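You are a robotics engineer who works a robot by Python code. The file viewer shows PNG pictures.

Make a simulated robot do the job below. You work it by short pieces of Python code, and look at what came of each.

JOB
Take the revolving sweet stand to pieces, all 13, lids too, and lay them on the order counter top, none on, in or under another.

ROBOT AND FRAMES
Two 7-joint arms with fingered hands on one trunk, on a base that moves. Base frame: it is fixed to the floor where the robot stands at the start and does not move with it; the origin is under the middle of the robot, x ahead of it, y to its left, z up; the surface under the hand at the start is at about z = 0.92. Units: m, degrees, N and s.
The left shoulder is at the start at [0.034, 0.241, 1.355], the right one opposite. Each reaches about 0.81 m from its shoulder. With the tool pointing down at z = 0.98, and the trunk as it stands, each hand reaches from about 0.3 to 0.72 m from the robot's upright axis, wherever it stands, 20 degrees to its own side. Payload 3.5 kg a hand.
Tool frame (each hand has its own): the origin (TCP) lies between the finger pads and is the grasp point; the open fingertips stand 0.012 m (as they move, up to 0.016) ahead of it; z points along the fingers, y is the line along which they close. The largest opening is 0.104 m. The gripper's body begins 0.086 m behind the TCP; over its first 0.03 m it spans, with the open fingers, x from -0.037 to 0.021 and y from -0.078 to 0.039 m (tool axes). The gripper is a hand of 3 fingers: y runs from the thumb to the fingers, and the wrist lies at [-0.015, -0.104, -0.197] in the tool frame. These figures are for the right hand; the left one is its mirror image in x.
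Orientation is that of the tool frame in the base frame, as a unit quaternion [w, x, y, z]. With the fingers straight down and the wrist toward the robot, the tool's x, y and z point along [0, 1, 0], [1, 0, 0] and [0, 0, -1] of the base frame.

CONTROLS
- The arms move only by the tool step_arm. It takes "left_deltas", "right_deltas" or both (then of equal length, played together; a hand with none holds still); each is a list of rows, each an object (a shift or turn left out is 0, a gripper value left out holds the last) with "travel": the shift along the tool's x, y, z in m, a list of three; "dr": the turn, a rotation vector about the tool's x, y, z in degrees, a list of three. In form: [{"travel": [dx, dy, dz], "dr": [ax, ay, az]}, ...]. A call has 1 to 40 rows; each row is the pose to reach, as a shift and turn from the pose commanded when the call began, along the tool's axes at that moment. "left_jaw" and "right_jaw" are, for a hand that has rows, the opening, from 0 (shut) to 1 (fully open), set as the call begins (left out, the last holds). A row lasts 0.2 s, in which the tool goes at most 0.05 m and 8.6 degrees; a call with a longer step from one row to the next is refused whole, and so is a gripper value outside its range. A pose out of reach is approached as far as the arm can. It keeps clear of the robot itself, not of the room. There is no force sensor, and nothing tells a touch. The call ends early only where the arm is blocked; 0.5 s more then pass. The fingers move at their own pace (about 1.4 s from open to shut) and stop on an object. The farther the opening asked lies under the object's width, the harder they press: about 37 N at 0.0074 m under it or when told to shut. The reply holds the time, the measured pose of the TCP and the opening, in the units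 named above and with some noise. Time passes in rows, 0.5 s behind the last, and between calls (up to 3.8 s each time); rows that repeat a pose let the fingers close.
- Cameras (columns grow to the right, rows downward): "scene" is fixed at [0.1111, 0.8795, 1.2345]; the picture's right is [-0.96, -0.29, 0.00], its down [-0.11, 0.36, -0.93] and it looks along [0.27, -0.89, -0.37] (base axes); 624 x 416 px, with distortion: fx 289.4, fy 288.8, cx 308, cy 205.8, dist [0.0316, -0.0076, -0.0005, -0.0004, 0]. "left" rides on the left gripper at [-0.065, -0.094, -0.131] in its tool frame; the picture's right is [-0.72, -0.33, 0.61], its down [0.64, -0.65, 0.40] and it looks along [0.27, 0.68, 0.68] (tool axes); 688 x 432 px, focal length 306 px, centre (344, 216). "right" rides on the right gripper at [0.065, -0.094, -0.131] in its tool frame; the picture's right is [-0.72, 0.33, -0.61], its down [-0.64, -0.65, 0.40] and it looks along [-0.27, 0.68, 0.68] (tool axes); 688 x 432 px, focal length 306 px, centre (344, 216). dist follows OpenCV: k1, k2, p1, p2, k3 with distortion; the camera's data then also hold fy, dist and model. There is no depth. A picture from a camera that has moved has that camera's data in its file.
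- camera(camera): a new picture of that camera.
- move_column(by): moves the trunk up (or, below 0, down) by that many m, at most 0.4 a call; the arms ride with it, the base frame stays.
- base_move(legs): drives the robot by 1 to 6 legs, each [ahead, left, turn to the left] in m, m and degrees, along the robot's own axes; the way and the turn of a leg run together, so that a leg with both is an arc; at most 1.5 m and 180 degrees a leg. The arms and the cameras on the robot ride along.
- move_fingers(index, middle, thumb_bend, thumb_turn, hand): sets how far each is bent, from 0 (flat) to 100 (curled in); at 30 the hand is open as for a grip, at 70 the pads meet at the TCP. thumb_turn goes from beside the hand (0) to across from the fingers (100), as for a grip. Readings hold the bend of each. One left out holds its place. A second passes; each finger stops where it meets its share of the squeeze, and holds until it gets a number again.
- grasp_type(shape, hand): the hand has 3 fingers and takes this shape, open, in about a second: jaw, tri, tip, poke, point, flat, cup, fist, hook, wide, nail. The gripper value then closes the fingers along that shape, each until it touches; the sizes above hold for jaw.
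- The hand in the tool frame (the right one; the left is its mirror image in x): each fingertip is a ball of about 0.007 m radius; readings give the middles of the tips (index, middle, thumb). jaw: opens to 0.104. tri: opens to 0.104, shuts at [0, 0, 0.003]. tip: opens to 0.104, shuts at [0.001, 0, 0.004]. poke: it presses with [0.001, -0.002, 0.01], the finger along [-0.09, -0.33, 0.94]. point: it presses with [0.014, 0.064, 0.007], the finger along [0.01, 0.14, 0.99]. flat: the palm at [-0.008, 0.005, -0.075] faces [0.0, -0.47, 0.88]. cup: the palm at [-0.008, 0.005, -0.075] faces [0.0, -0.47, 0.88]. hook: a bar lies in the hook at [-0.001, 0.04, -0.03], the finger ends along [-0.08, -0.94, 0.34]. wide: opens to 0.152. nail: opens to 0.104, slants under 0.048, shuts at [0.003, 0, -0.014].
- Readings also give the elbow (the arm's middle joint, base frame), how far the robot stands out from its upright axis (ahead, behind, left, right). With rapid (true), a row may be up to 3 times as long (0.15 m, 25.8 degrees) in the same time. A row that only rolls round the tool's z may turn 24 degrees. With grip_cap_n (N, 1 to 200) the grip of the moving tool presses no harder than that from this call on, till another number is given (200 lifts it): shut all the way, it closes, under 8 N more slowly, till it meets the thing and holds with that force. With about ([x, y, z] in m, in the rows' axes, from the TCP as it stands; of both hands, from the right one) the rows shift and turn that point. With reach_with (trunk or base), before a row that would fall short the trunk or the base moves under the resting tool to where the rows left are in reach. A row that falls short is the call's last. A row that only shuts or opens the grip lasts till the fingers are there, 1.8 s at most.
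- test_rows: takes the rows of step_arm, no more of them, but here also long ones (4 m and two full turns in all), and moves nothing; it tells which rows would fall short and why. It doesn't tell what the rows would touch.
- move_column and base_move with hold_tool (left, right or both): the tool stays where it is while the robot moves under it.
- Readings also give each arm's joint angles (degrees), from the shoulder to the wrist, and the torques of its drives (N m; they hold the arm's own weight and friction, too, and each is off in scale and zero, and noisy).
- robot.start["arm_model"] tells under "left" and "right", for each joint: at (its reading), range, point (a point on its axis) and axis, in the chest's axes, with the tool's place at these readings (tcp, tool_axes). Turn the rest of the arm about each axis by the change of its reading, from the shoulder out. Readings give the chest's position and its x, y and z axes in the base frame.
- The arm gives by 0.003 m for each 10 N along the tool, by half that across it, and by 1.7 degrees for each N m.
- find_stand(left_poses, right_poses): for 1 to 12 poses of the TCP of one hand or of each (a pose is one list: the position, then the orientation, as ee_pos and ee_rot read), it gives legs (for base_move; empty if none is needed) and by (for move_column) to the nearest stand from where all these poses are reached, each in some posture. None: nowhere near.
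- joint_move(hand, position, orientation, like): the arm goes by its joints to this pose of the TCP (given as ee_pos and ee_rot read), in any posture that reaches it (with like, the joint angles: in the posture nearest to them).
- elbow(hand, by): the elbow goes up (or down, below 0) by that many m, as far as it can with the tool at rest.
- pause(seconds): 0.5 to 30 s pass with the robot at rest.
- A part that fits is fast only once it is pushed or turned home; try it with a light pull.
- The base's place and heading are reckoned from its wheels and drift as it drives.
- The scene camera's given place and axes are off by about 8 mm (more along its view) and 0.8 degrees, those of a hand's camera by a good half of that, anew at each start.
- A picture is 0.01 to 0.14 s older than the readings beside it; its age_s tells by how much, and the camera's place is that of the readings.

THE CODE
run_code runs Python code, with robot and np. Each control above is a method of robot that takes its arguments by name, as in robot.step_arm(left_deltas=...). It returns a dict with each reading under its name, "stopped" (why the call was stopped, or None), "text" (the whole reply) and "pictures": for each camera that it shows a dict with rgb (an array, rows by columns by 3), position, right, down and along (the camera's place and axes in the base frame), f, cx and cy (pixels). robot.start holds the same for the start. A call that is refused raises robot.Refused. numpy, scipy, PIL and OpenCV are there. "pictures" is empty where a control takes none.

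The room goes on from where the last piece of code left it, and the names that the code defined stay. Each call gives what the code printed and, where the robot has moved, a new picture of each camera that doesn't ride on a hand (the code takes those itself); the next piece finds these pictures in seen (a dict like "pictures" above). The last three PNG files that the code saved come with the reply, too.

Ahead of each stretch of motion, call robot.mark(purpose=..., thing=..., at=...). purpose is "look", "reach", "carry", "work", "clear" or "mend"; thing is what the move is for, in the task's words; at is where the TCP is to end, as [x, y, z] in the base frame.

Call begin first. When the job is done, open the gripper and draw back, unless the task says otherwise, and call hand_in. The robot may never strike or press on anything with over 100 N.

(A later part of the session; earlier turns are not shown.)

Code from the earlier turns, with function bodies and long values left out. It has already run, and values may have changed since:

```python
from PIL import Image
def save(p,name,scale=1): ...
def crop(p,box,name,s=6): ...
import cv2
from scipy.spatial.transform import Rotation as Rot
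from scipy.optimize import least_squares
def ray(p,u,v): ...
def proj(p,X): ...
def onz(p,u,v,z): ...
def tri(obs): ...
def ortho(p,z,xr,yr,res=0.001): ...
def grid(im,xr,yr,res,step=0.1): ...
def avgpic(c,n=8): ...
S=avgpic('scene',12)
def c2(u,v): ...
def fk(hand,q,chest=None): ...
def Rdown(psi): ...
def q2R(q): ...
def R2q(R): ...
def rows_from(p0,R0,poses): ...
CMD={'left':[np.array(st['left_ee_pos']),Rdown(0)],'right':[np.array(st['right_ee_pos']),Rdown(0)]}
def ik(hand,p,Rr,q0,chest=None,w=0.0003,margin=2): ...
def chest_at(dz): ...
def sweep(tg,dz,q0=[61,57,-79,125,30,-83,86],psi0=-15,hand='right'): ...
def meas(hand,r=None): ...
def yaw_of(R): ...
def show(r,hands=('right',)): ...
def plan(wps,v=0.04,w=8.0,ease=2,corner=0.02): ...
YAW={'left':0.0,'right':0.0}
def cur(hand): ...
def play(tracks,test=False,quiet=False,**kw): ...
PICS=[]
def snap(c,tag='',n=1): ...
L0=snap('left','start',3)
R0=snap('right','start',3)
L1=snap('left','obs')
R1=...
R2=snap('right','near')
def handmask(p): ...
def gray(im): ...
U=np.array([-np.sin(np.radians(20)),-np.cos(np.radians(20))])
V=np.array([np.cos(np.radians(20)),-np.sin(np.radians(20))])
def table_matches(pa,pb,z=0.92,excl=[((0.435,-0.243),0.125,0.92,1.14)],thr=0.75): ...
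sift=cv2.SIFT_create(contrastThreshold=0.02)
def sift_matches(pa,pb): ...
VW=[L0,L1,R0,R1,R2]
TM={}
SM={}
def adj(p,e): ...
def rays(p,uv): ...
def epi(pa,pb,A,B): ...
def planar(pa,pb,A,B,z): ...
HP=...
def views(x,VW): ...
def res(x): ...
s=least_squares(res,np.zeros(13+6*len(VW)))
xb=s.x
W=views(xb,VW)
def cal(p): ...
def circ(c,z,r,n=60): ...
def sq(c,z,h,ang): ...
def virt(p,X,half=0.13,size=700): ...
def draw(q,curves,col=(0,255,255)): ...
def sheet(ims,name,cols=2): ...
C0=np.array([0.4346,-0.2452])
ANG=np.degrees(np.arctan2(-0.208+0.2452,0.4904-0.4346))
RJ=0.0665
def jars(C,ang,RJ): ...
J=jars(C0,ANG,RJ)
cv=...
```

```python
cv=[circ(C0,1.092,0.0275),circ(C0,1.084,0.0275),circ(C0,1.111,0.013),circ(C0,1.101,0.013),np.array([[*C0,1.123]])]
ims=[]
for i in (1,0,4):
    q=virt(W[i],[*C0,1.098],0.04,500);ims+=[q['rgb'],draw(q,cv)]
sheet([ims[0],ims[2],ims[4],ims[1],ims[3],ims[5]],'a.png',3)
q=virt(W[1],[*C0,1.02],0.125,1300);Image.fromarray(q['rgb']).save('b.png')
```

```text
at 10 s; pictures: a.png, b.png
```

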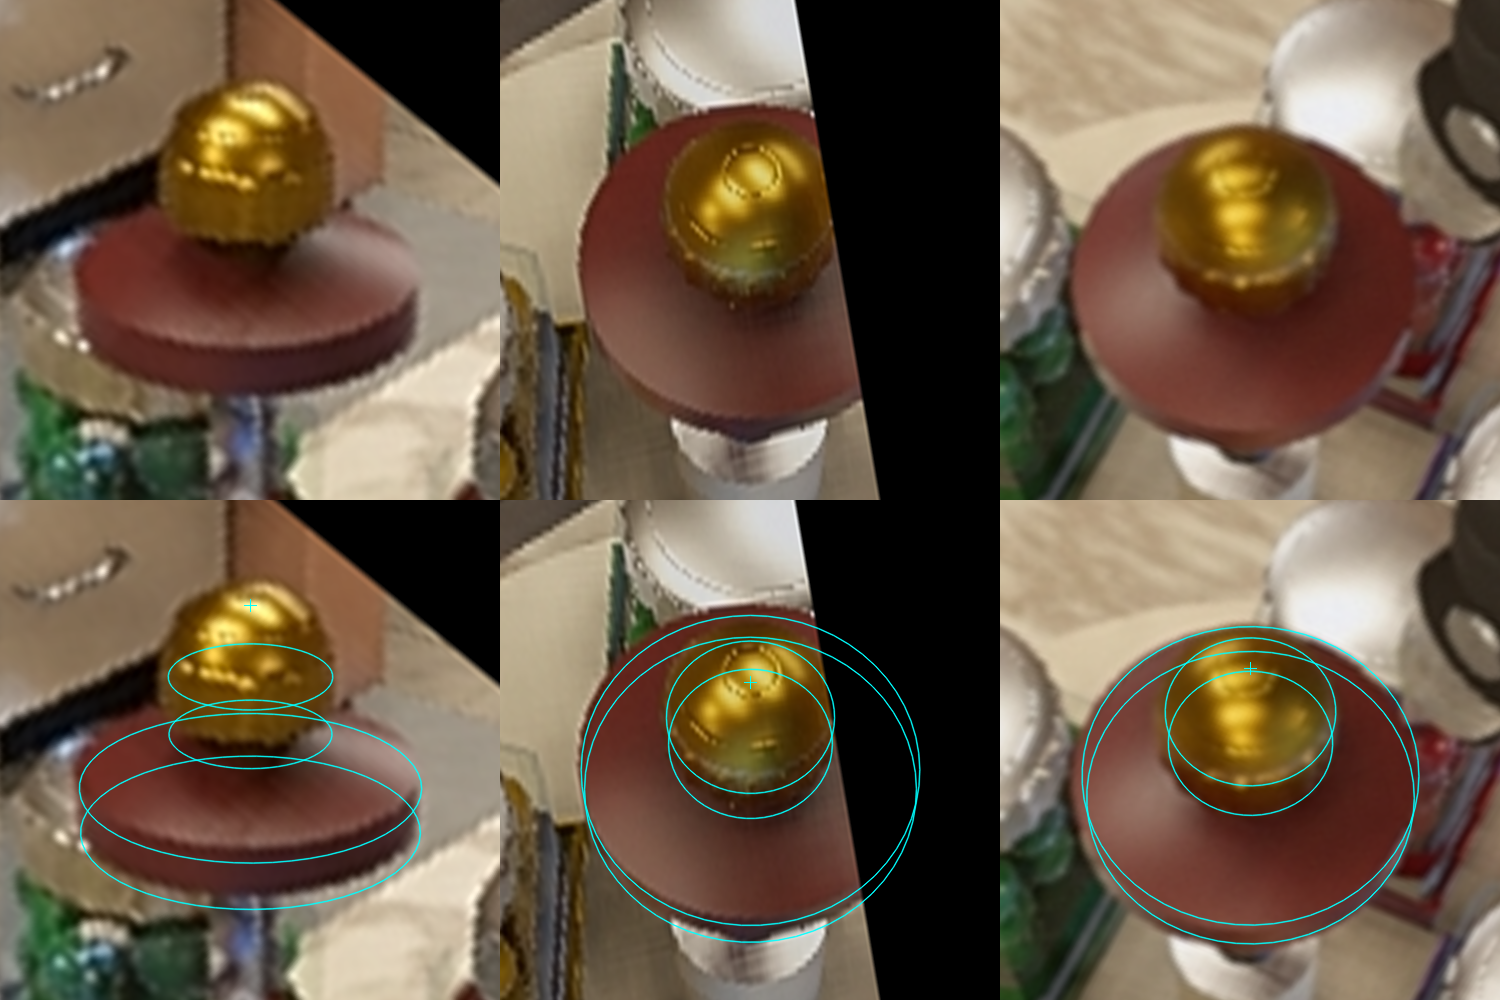

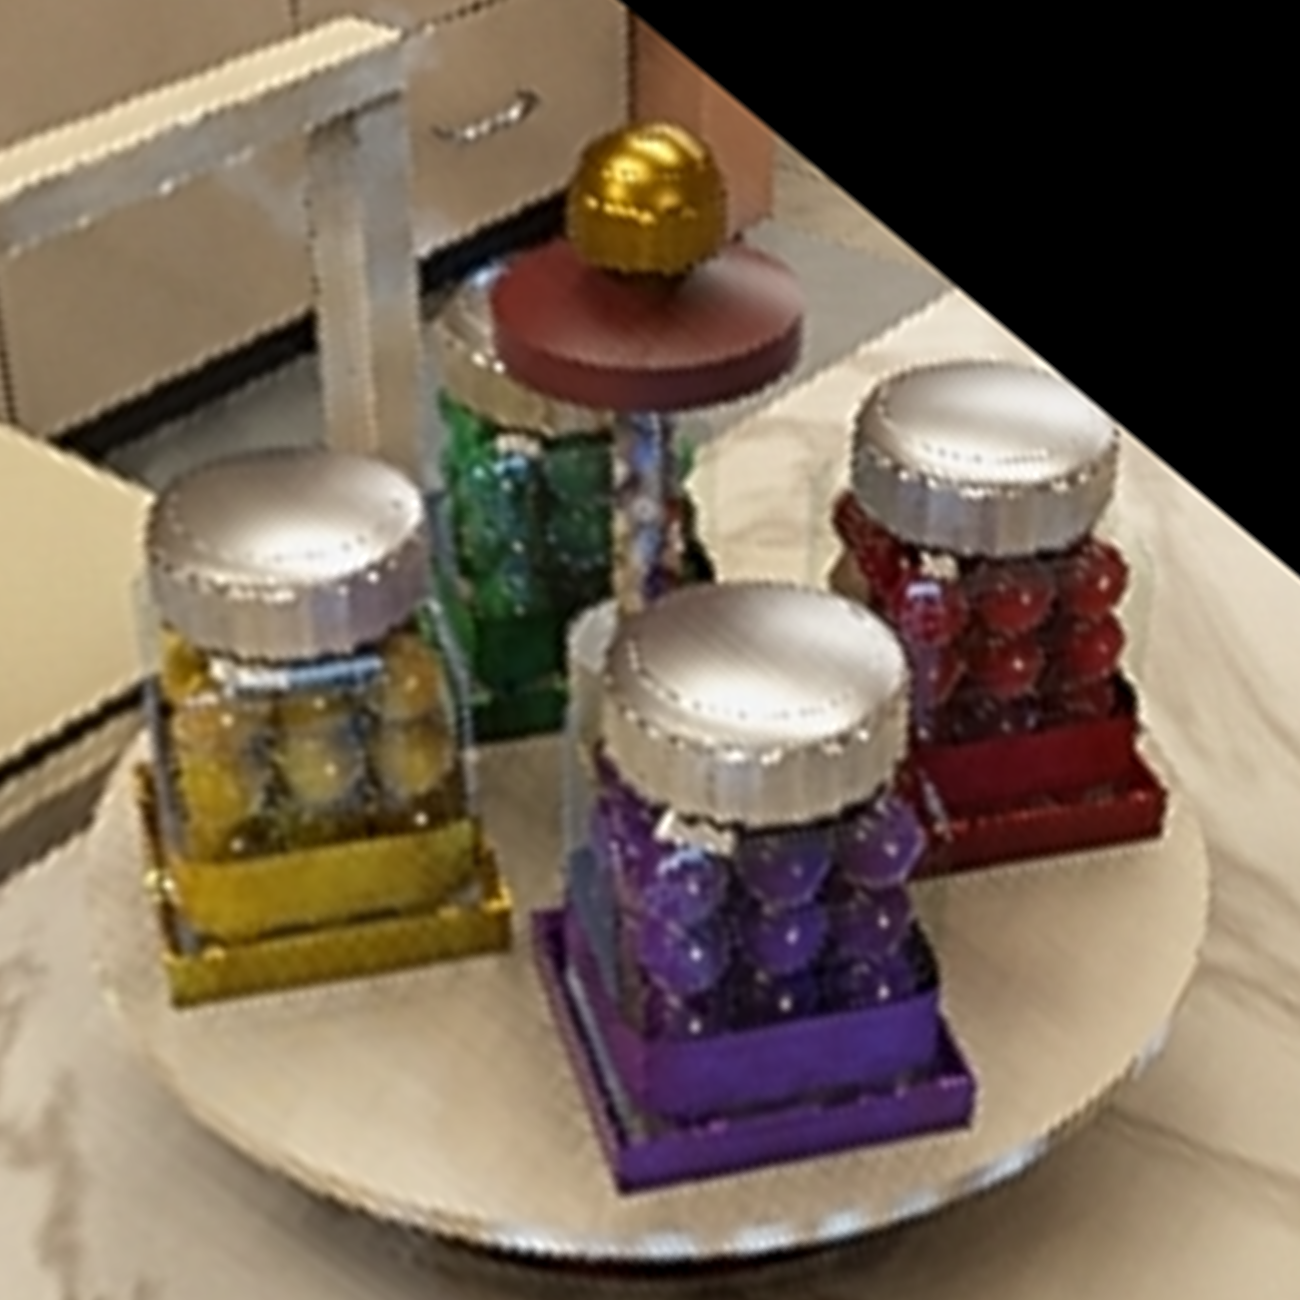

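```python
C0=np.array([0.435,-0.2445])
CMD['right'][0]=CMD['right'][0]+[-0.0016,-0.0002,-0.0006]
def tcp_for(c,z,psi,off=(-0.0015,0.001)):
    p=np.array([c[0],c[1],z])-Rdown(psi)@np.array([off[0],off[1],0]);return [*p,psi]
g=tcp_for(C0,1.1125,-90)
robot.mark(purpose='reach',thing='knob of the sweet stand',at=g[:3])
r=play({'right':plan([cur('right'),[g[0],g[1],1.15,-90],g],v=0.025)})
def grip(hand,jaw,cap=None,n=1):
    kw={hand+'_jaw':jaw}
    if cap: kw['grip_cap_n']=cap
    r=play({hand:[cur(hand)]*n},**kw);print('   tips',r[hand+'_fingertips'],r[hand+'_bend']);return r
Rg=snap('right','atknob')
def look(X,half=0.06,name='a.png',cv=[],cams=('right','left'),size=600):
    ims=[];ps=[]
    for c in cams:
        p=cal(snap(c));ps.append(p);ims.append(draw(virt(p,X,half,size),cv))
    sheet(ims,name,len(ims));return ps
r=grip('right',0.0,20)
ps=look([*C0,1.105],0.06,cv=[circ(C0,1.104,0.0135)])
```

```text
right t 11.3 p [ 0.4372 -0.243   1.1135] err mm [0.7 0.5 1. ] rot err [-0.2 -0.   0.1] yaw -89.9 w 0.0551 
   q [107.6, 29.7, -118.8, 103.7, 85.9, -101.8, 160.0] tq [11.25, -0.95, 4.99, -0.42, -0.35, -0.64, 0.16]
right t 14.0 p [ 0.4372 -0.2427  1.113 ] err mm [0.7 0.8 0.5] rot err [-0.2 -0.   0.1] yaw -89.9 w 0.0228 
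   q [107.5, 29.7, -118.8, 103.6, 85.9, -101.7, 160.1] tq [11.59, -1.08, 4.78, -1.08, -0.48, -1.0, 0.17]
   tips [[0.0062, 0.0196, 0.0037], [-0.0115, 0.0198, 0.0041], [0.0004, -0.0142, 0.0033]] [60.0, 60.0, 63.0, 100.0]
at 14 s; pictures: scene, a.png
```

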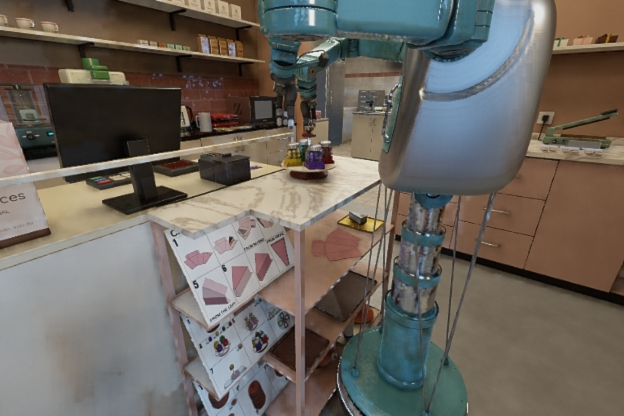

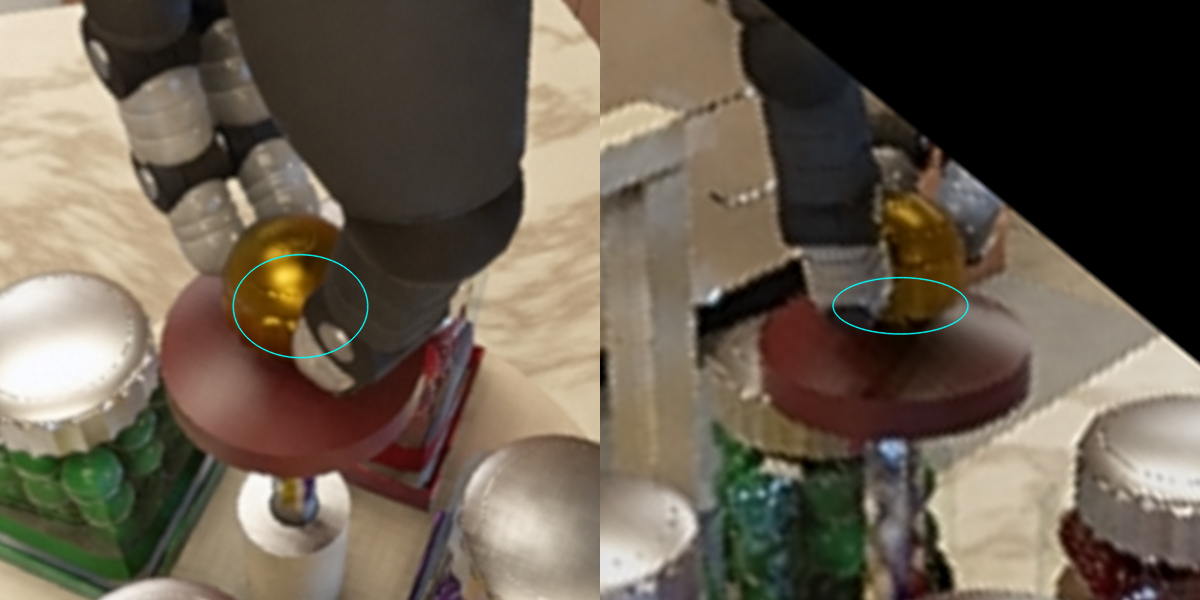

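```python
def centre_from_tips(r,hand='right'):
    t=np.array(r[hand+'_fingertips'])[:,:2]
    A=2*(t[1:]-t[0]);b=(t[1:]**2).sum(1)-(t[0]**2).sum();c=np.linalg.solve(A,b);return c,np.linalg.norm(t[0]-c)
def turn_rows(hand,off,dpsi,dz,w=20,ease=1):
    p0,R0=CMD[hand];psi0=YAW[hand];c=p0+R0@np.array([off[0],off[1],0])
    t=plan([[0,0,0,psi0],[0,0,0,psi0+dpsi]],w=w,ease=ease,corner=0)
    return np.array([tcp_for(c[:2],p0[2]+dz*(a-psi0)/dpsi,a,off) for a in t[:,3]])
off=(-0.0025,0.003)
tr=turn_rows('right',off,60,0.001,w=15)
robot.mark(purpose='work',thing='knob of the sweet stand',at=[float(x) for x in tr[-1][:3]])
try:
    r=play({'right':tr});print(r['right_fingertips'])
except robot.Refused as ex: print(ex)
cvs=[circ(C0,1.104,0.0135),circ(C0,1.094,0.0275)]+[sq(c,0.984,0.0325,ANG) for c in J.values()]
ps=look([*C0,1.05],0.11,cv=cvs,size=750)
```

```text
right t 15.6 p [ 0.4331 -0.2447  1.112 ] err mm [ 0.4 -1.9 -1.5] rot err [-0.   0.3  0.3] yaw -29.7 w 0.0219 
   q [113.5, 47.2, -124.5, 127.9, 54.7, -80.7, 116.4] tq [11.12, -2.39, 6.53, -0.78, -2.0, 0.1, 0.25]
[[0.0067, 0.0196, 0.0036], [-0.0107, 0.0191, 0.0035], [0.0007, -0.0144, 0.0029]]
at 16 s; pictures: scene, a.png
```

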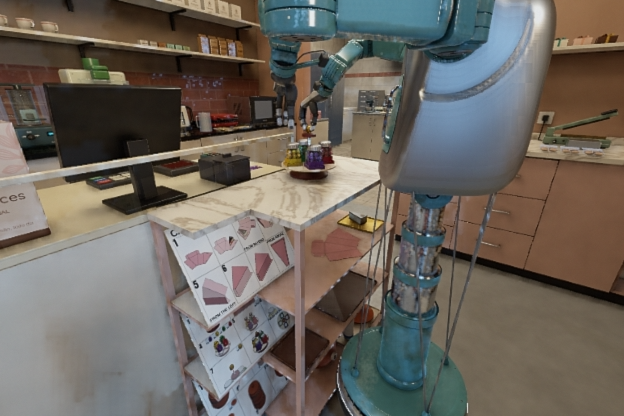

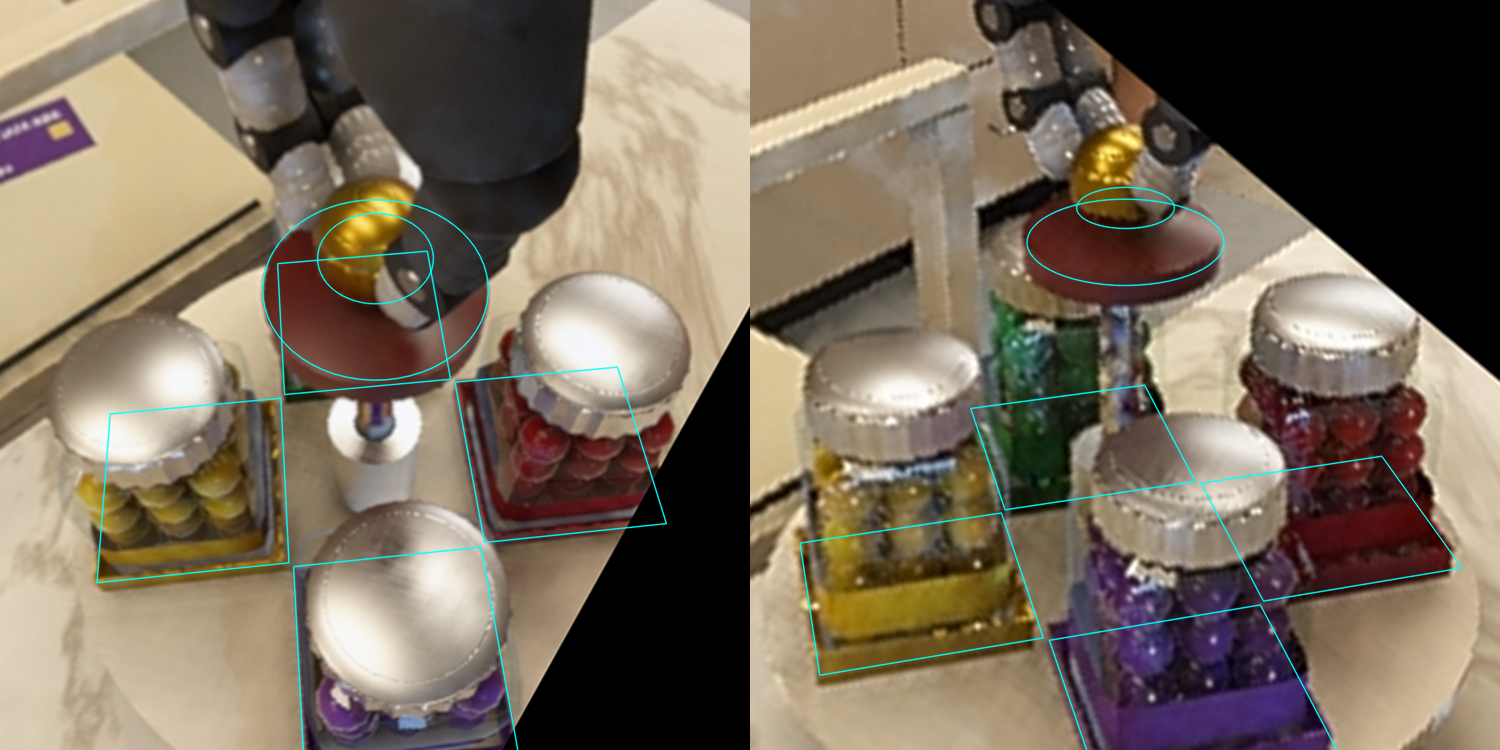

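```python
for d in (230,220,210,200,190,180):
    tr=turn_rows('right',off,d,0.003,w=18)
    r=play({'right':tr},test=True)
    if 'every row' in r['text']: break
print(d)
robot.mark(purpose='work',thing='knob of the sweet stand',at=[float(x) for x in tr[-1][:3]])
r=play({'right':tr});print(r['right_fingertips'])
cvs=[circ(C0,1.104,0.0135),circ(C0,1.094,0.0275)]+[sq(c,0.984,0.0325,ANG) for c in J.values()]
ps=look([*C0,1.07],0.08,cv=cvs,size=750)
```

```text
14 rows: right hand would fall short: row 11, 12, 13, 14 (row 11: joint 3, 7 at its end (1 is at the shoulder); short by 0.001 m and 74.0 degrees; another posture of the arm reaches the last pose; with reach_with the robot looks for a place from which the rows are in reach)
right fingertips at the last pose, as now bent (base frame): [[0.423, -0.26, 1.114], [0.418, -0.244, 1.114], [0.453, -0.242, 1.114]]
14 rows: right hand would fall short: row 12, 13, 14 (row 12: joint 3, 7 at its end (1 is at the shoulder); short by 0.001 m and 66.0 degrees; another posture of the arm reaches the last pose; with reach_with the robot looks for a place from which the rows are in reach)
right fingertips at the last pose, as now bent (base frame): [[0.42, -0.258, 1.114], [0.418, -0.241, 1.114], [0.454, -0.246, 1.114]]
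13 rows: right hand would fall short: row 11, 12, 13 (row 11: joint 3, 7 at its end (1 is at the shoulder); short by 0.001 m and 76.0 degrees; another posture of the arm reaches the last pose; with reach_with the robot looks for a place from which the rows are in reach)
right fingertips at the last pose, as now bent (base frame): [[0.419, -0.255, 1.114], [0.42, -0.238, 1.114], [0.454, -0.249, 1.114]]
13 rows: right hand would fall short: row 12, 13 (row 12: joint 3, 7 at its end (1 is at the shoulder); short by 0.001 m and 69.0 degrees; another posture of the arm reaches the last pose; with reach_with the robot looks for a place from which the rows are in reach)
right fingertips at the last pose, as now bent (base frame): [[0.417, -0.252, 1.114], [0.421, -0.235, 1.114], [0.453, -0.252, 1.114]]
12 rows: right hand would fall short: row 11, 12 (row 11: joint 3, 7 at its end (1 is at the shoulder); short by 0.002 m and 78.0 degrees; another posture of the arm reaches the last pose; with reach_with the robot looks for a place from which the rows are in reach)
right fingertips at the last pose, as now bent (base frame): [[0.417, -0.248, 1.114], [0.424, -0.233, 1.114], [0.452, -0.255, 1.114]]
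12 rows: right hand would fall short: row 12 (row 12: joint 3, 7 at its end (1 is at the shoulder); short by 0.001 m and 80.0 degrees; another posture of the arm reaches the last pose; with reach_with the robot looks for a place from which the rows are in reach)
right fingertips at the last pose, as now bent (base frame): [[0.417, -0.245, 1.114], [0.426, -0.231, 1.114], [0.45, -0.257, 1.114]]
180
right t 18.4 p [ 0.4381 -0.2486  1.1186] err mm [2.8 1.6 2.1] rot err [ 0.4 -0.2 -0.2] yaw 149.8 w 0.0203 
   q [97.4, 38.7, -106.6, 71.4, 130.6, -96.9, -120.0] tq [12.22, -2.23, 5.84, -0.17, 1.4, 0.53, 0.03]
[[0.0073, 0.02, 0.004], [-0.0108, 0.0173, 0.0026], [0.0, -0.0124, 0.0015]]
at 18 s; pictures: scene, a.png
```

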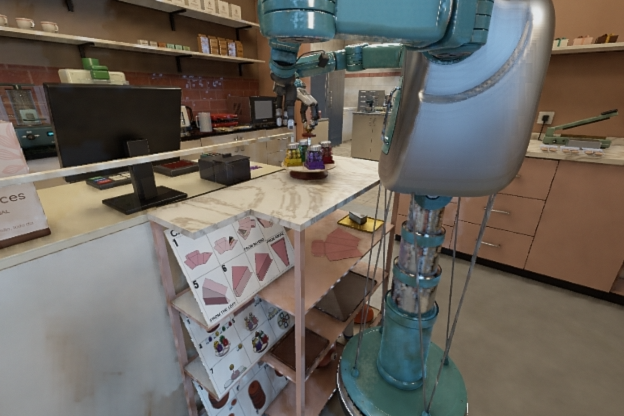

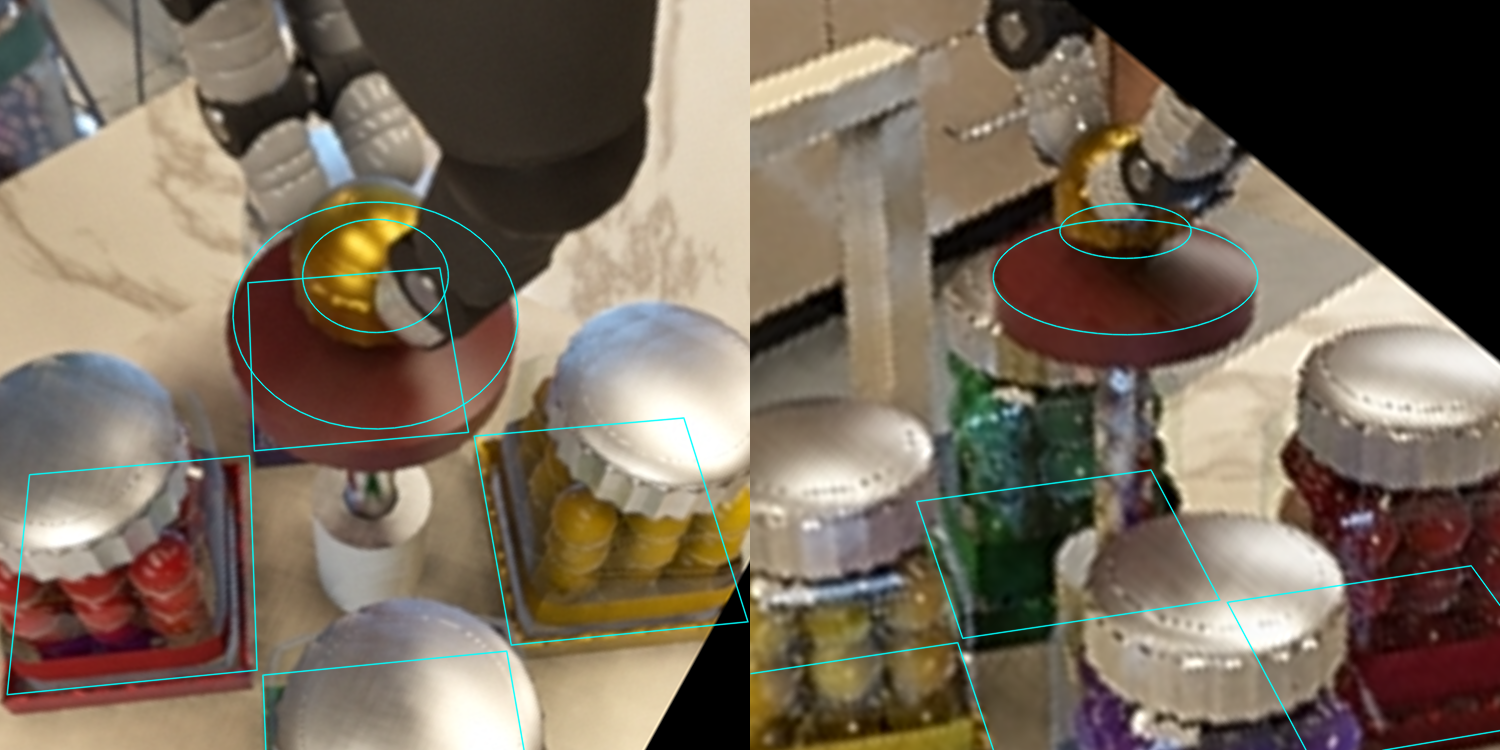

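```python
print(r['text'])
Ls=[p for p in PICS if p['cam']=='left']
print([p['tag'] for p in Ls])
ims=[]
for p in (Ls[2],Ls[3],Ls[4],Ls[5]):
    q=virt(cal(p),[*C0,1.10],0.035,600)
    im=q['rgb'].copy()
    for y in range(0,600,50): cv2.line(im,(0,y),(600,y),(0,255,255),1)
    ims.append(im)
sheet(ims,'a.png')
save(PICS[-1],'b.png',2);save(PICS[-2],'c.png',2)
```

```text
time: 18.4
left_ee_pos: [0.3997, 0.097, 1.1613]
left_ee_rot: [0.002, 0.966, 0.258, -0.002]
left_width: 0.1038
left_shape: jaw
left_bend: [30.0, 30.0, 30.0, 97.0]
left_fingertips: [[-0.006, 0.0582, 0.0031], [0.0105, 0.0588, 0.0041], [-0.0001, -0.0588, 0.0019]]
left_joint angles: [90.8, 50.2, -87.0, 122.6, -98.6, 55.7, -165.0]
left_joint torques: [10.52, 0.02, 5.56, -0.02, 0.07, -0.98, 0.12]
left_elbow: [0.2502, 0.4535, 1.3465]
right_ee_pos: [0.4381, -0.2486, 1.1186]
right_ee_rot: [0.003, -0.499, 0.867, 0.002]
right_width: 0.0203
right_shape: jaw
right_bend: [60.0, 63.0, 65.0, 100.0]
right_fingertips: [[0.0073, 0.02, 0.004], [-0.0108, 0.0173, 0.0026], [0.0, -0.0124, 0.0015]]
right_joint angles: [97.4, 38.7, -106.6, 71.4, 130.6, -96.9, -120.0]
right_joint torques: [12.22, -2.23, 5.84, -0.17, 1.4, 0.53, 0.03]
right_elbow: [0.2895, -0.4094, 1.364]
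right joints allow a turn about the tool's z of: [260.0, -70.0]
trunk travel left (down, up): [-0.45, 0.304]
robot x, y, heading: [-0.0024, -0.0016, 0.2]
stands out: [0.594, 0.24, 0.516, 0.479]
chest position: [0.0159, -0.0004, 1.3522]
chest axes: [[0.9992, 0.0, -0.0404], [0.0001, 1.0, 0.0003], [0.0404, -0.0003, 0.9992]]
['start', 'obs', 'obs2', '', '', '']
at 18 s; pictures: a.png, b.png, c.png
```

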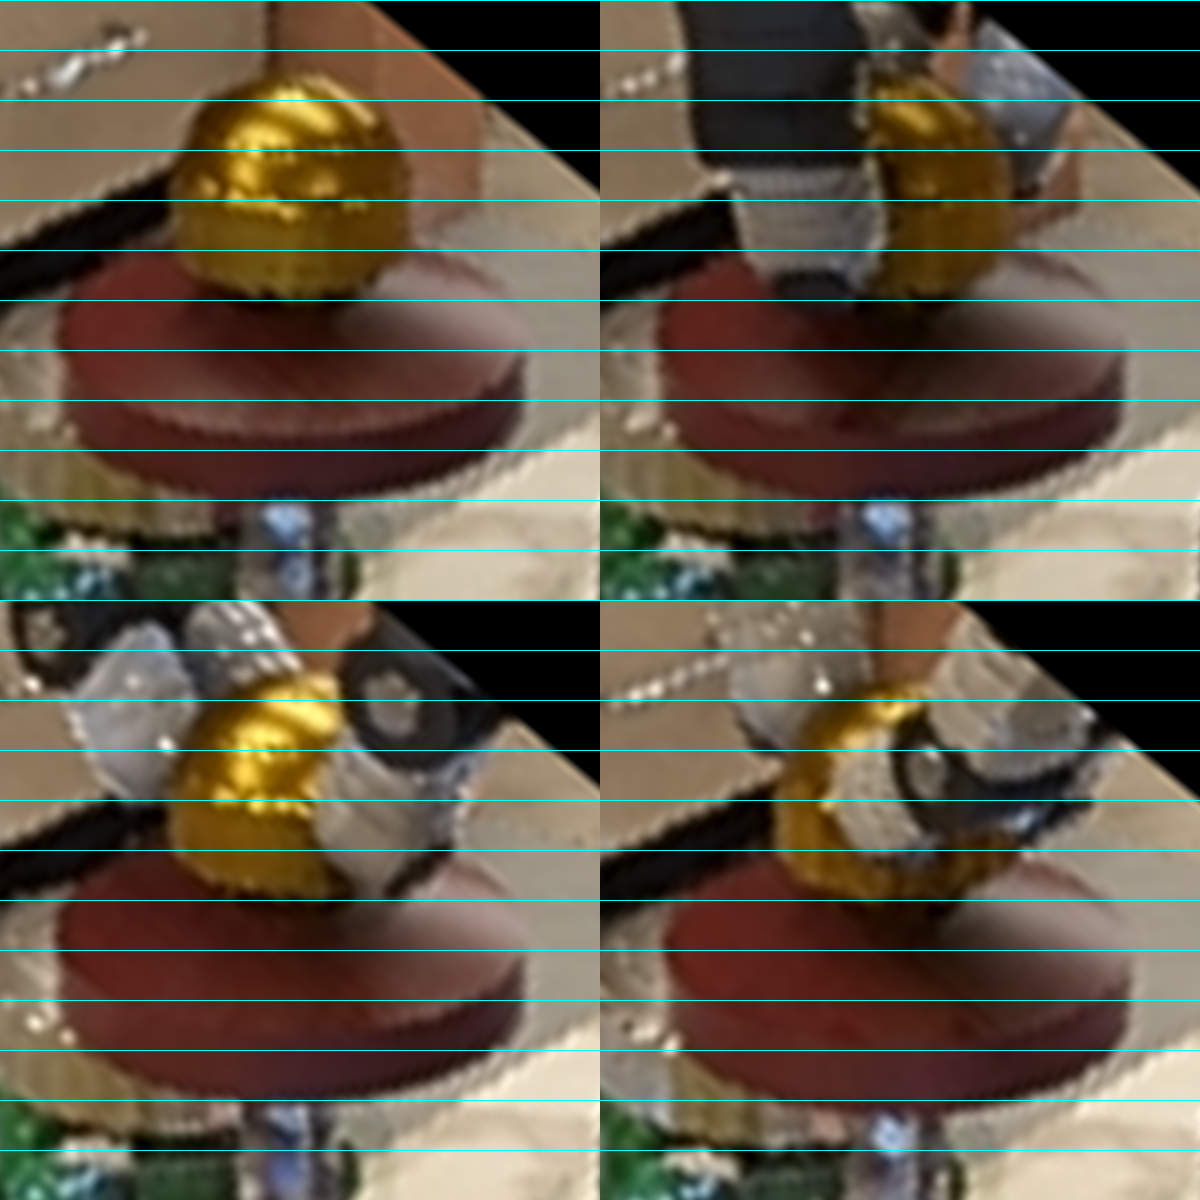

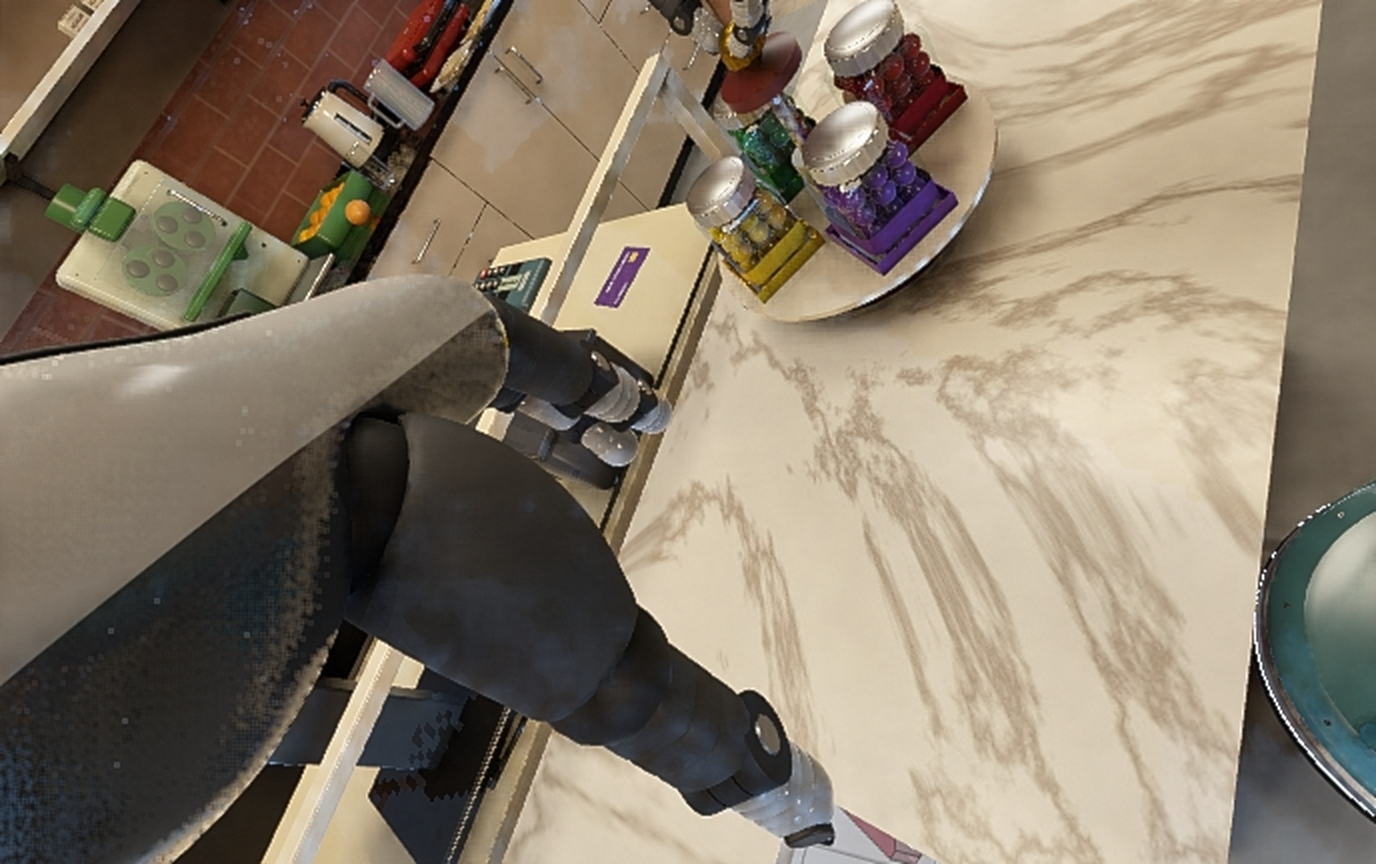

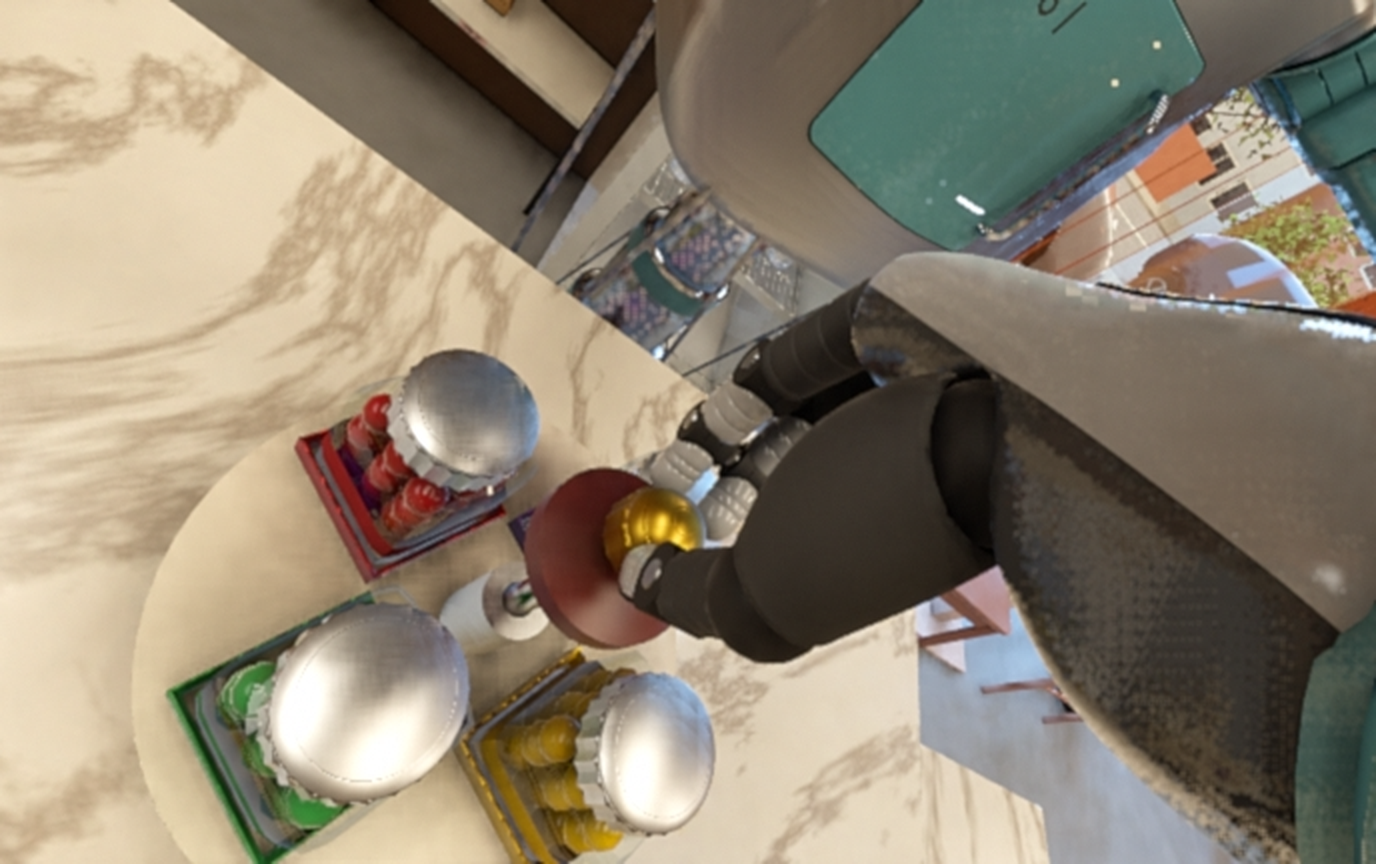

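```python
Rs=[p for p in PICS if p['cam']=='right'];print([p['tag'] for p in Rs])
ims=[]
for p in Rs[3:7]:
    im=cv2.resize(p['rgb'][215:335,255:375],None,fx=6,fy=6,interpolation=cv2.INTER_LANCZOS4)
    ims.append(np.clip(255*(im/255.)**0.7,0,255).astype(np.uint8))
sheet(ims,'a.png')
```

```text
['start', 'above', 'near', 'atknob', '', '', '']
at 18 s; pictures: a.png
```

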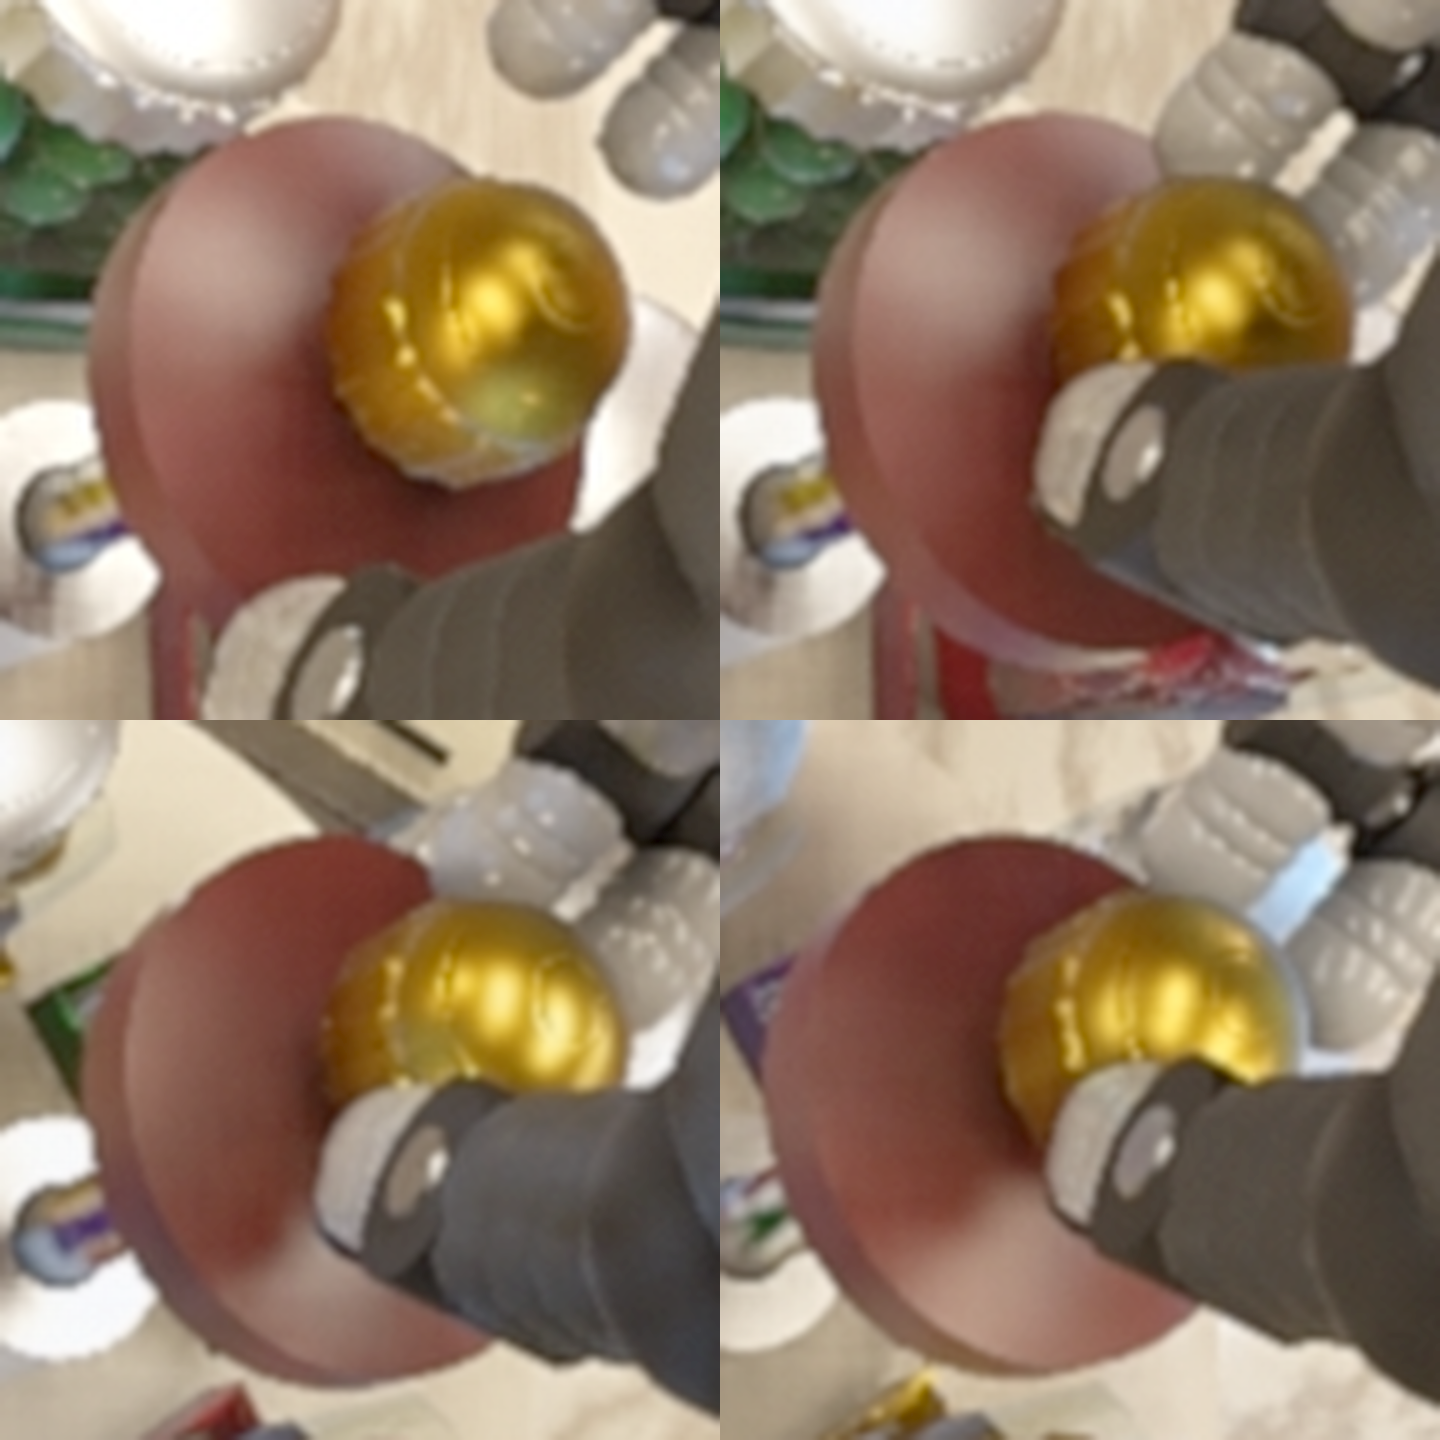

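```python
S2=avgpic('scene',12)
ims=[]
for p in (S,S2):
    a=p['rgb'][160:186,282:338].astype(float);a=a/p['rgb'][185:200,270:300].mean()*200
    im=cv2.resize(np.clip(255*(a/255)**0.5,0,255).astype(np.uint8),None,fx=22,fy=22,interpolation=cv2.INTER_CUBIC);ims.append(im)
sheet(ims,'a.png',1)
ims=[]
for p in (Ls[2],Ls[4],Ls[5]):
    q=virt(cal(p),[0.40,-0.17,0.945],0.07,500);ims.append(np.clip(255*(q['rgb']/255.)**0.5,0,255).astype(np.uint8))
sheet(ims,'b.png',3)
```

```text
at 18 s; pictures: a.png, b.png
```

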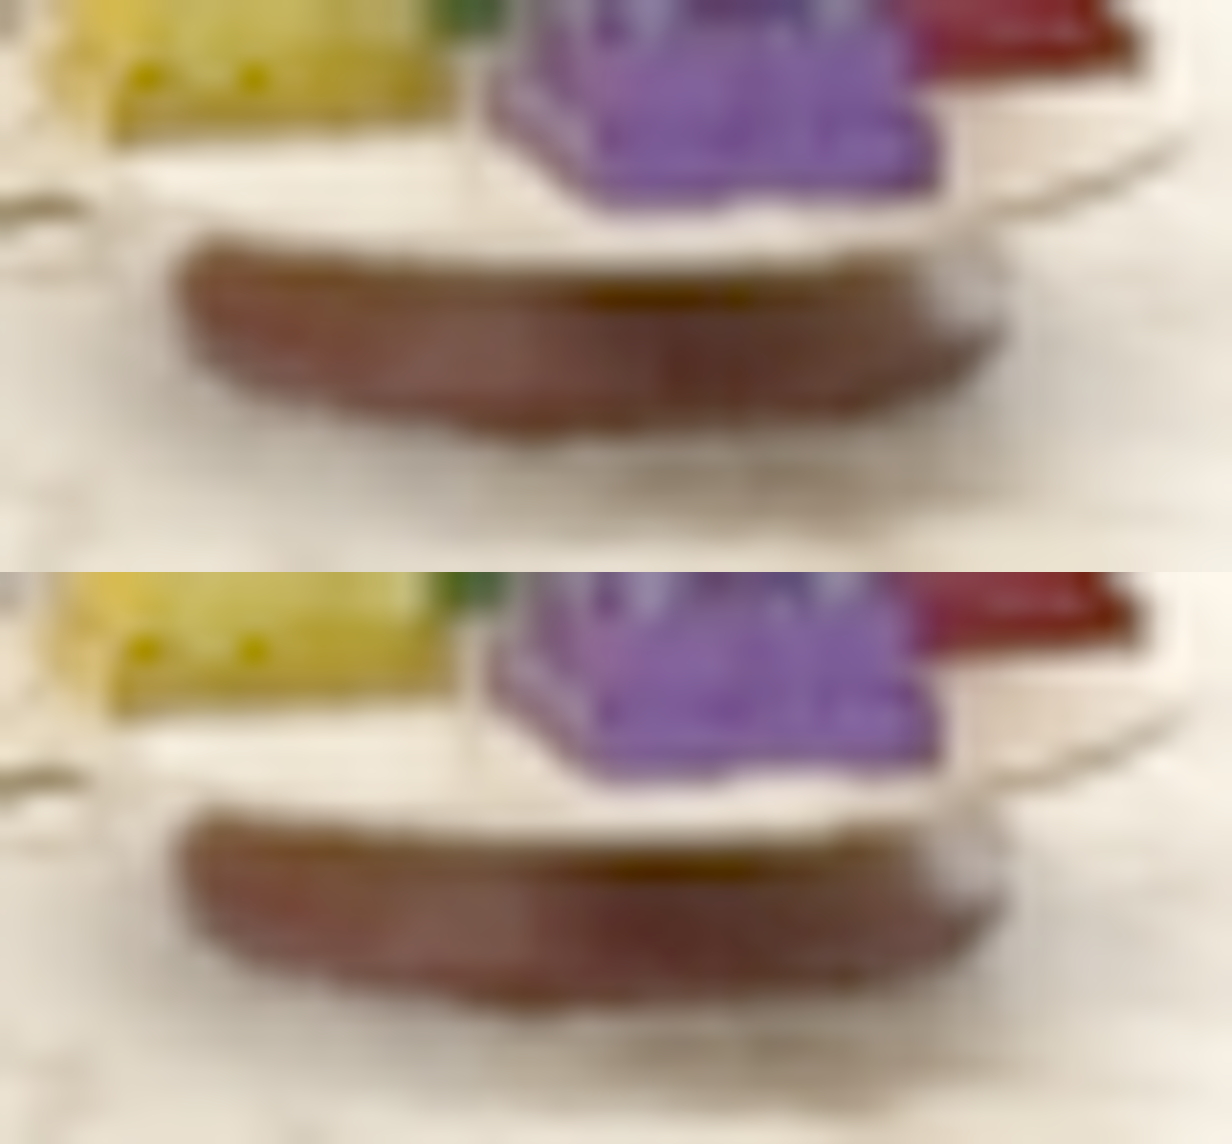

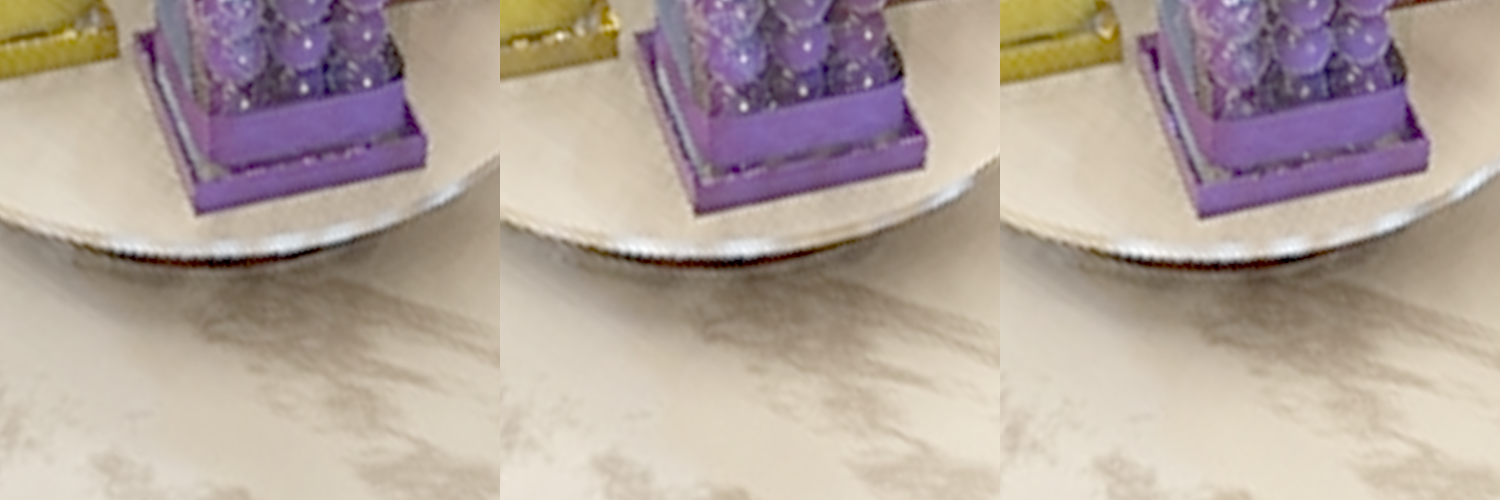

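```python
from scipy.ndimage import map_coordinates, gaussian_filter
def edge_pts(p,curve,chan,win=3.0,sign=0,minstr=0):
    """curve: Nx3 closed/open; returns found edge points along the image normals"""
    uv=proj(p,curve);t=np.gradient(uv,axis=0);t/=np.linalg.norm(t,axis=1)[:,None];n=np.stack([t[:,1],-t[:,0]],1)
    s=np.arange(-win,win+.01,0.1);out=[]
    for i in range(len(uv)):
        xy=uv[i]+s[:,None]*n[i]
        pr=np.stack([map_coordinates(c,[xy[:,1],xy[:,0]],order=3,prefilter=False,mode='nearest') for c in chan],1)
        g=np.linalg.norm(np.gradient(pr,axis=0),axis=1);k=g.argmax()
        out.append((*xy[k],*n[i],g[k] if 0<k<len(s)-1 else 0))
    return np.array(out)
def chans(p):
    a=np.log(p['rgb'].astype(float)+10);return [a[...,0],a[...,1],a[...,2]]
def arc(c,z,r,a0,a1,n=25):
    a=np.radians(np.linspace(a0,a1,n));return np.stack([c[0]+r*np.cos(a),c[1]+r*np.sin(a),0*a+z],1)
def sph(p,c,r,a0,a1,n=20):
    d=np.array(c)-p['position'];D=np.linalg.norm(d);d/=D;rt=np.cross(d,[0,0,1.]);rt/=np.linalg.norm(rt);up=np.cross(rt,d)
    a=np.radians(np.linspace(a0,a1,n));rr=r*np.sqrt(1-(r/D)**2)
    return np.array(c)-d*r*r/D+rr*(np.cos(a)[:,None]*rt+np.sin(a)[:,None]*up)
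def fitmodel(ps,model,x0,iters=4,win=(3,2,1.5,1.5),prior=None):
    x=np.array(x0,float);ch=[chans(p) for p in ps]
    for it in range(iters):
        E=[[edge_pts(p,c,h,win[min(it,len(win)-1)]) for c in model(p,x)] for p,h in zip(ps,ch)]
        def f(x):
            o=[]
            for p,Ep in zip(ps,E):
                m=handmask(p) if prior=='mask' else None
                for c,e in zip(model(p,x),Ep):
                    ok=(e[:,4]>0.003)&(e[:,0]>2)&(e[:,0]<685)&(e[:,1]>2)&(e[:,1]<429)
                    if m is not None: ok&=m[np.clip(e[:,1].astype(int),0,431),np.clip(e[:,0].astype(int),0,687)]>0
                    o.append(((proj(p,c)-e[:,:2])*e[:,2:4]).sum(1)*ok)
            return np.concatenate(o)
        s=least_squares(f,x,loss='cauchy',f_scale=0.4,x_scale=0.001);x=s.x
    return x,np.median(np.abs(s.fun[s.fun!=0]))
def mk(p,x):
    c=x[:2];d=p['position'][:2]-c;a=np.degrees(np.arctan2(d[1],d[0]))
    return [arc(c,x[2],0.0275,a-75,a+20),arc(c,x[2]-0.008,0.0275,a-70,a+25),arc(c,x[2],0.0275,a-130,a-85,12),
            arc(c,x[3]-0.010,0.0135,a-70,a-5,14),sph(p,[*c,x[3]-0.001],0.0135,90,160,14)]
ims=[]
for p in Rs[3:7]:
    q=cal(p);x,e=fitmodel([q],mk,[*C0,1.094,1.114],5,(4,3,2,1.5));print(x,e,'knob over canopy mm',(x[3]-x[2])*1e3)
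    ims.append(draw(virt(q,[*C0,1.1],0.04,600),mk(q,x)))
sheet(ims,'a.png')
```

```text
[ 0.4374 -0.2439  1.0943  1.1134] 0.20319374724040623 knob over canopy mm 19.071400024746055
[ 0.4374 -0.2437  1.0944  1.1133] 0.1993921753863998 knob over canopy mm 18.805782202785394
[ 0.4344 -0.2435  1.0936  1.1129] 0.2880783723373012 knob over canopy mm 19.305214166167374
[ 0.4307 -0.2403  1.0844  1.1027] 0.4065169528802747 knob over canopy mm 18.295783386406363
at 18 s; pictures: a.png
```

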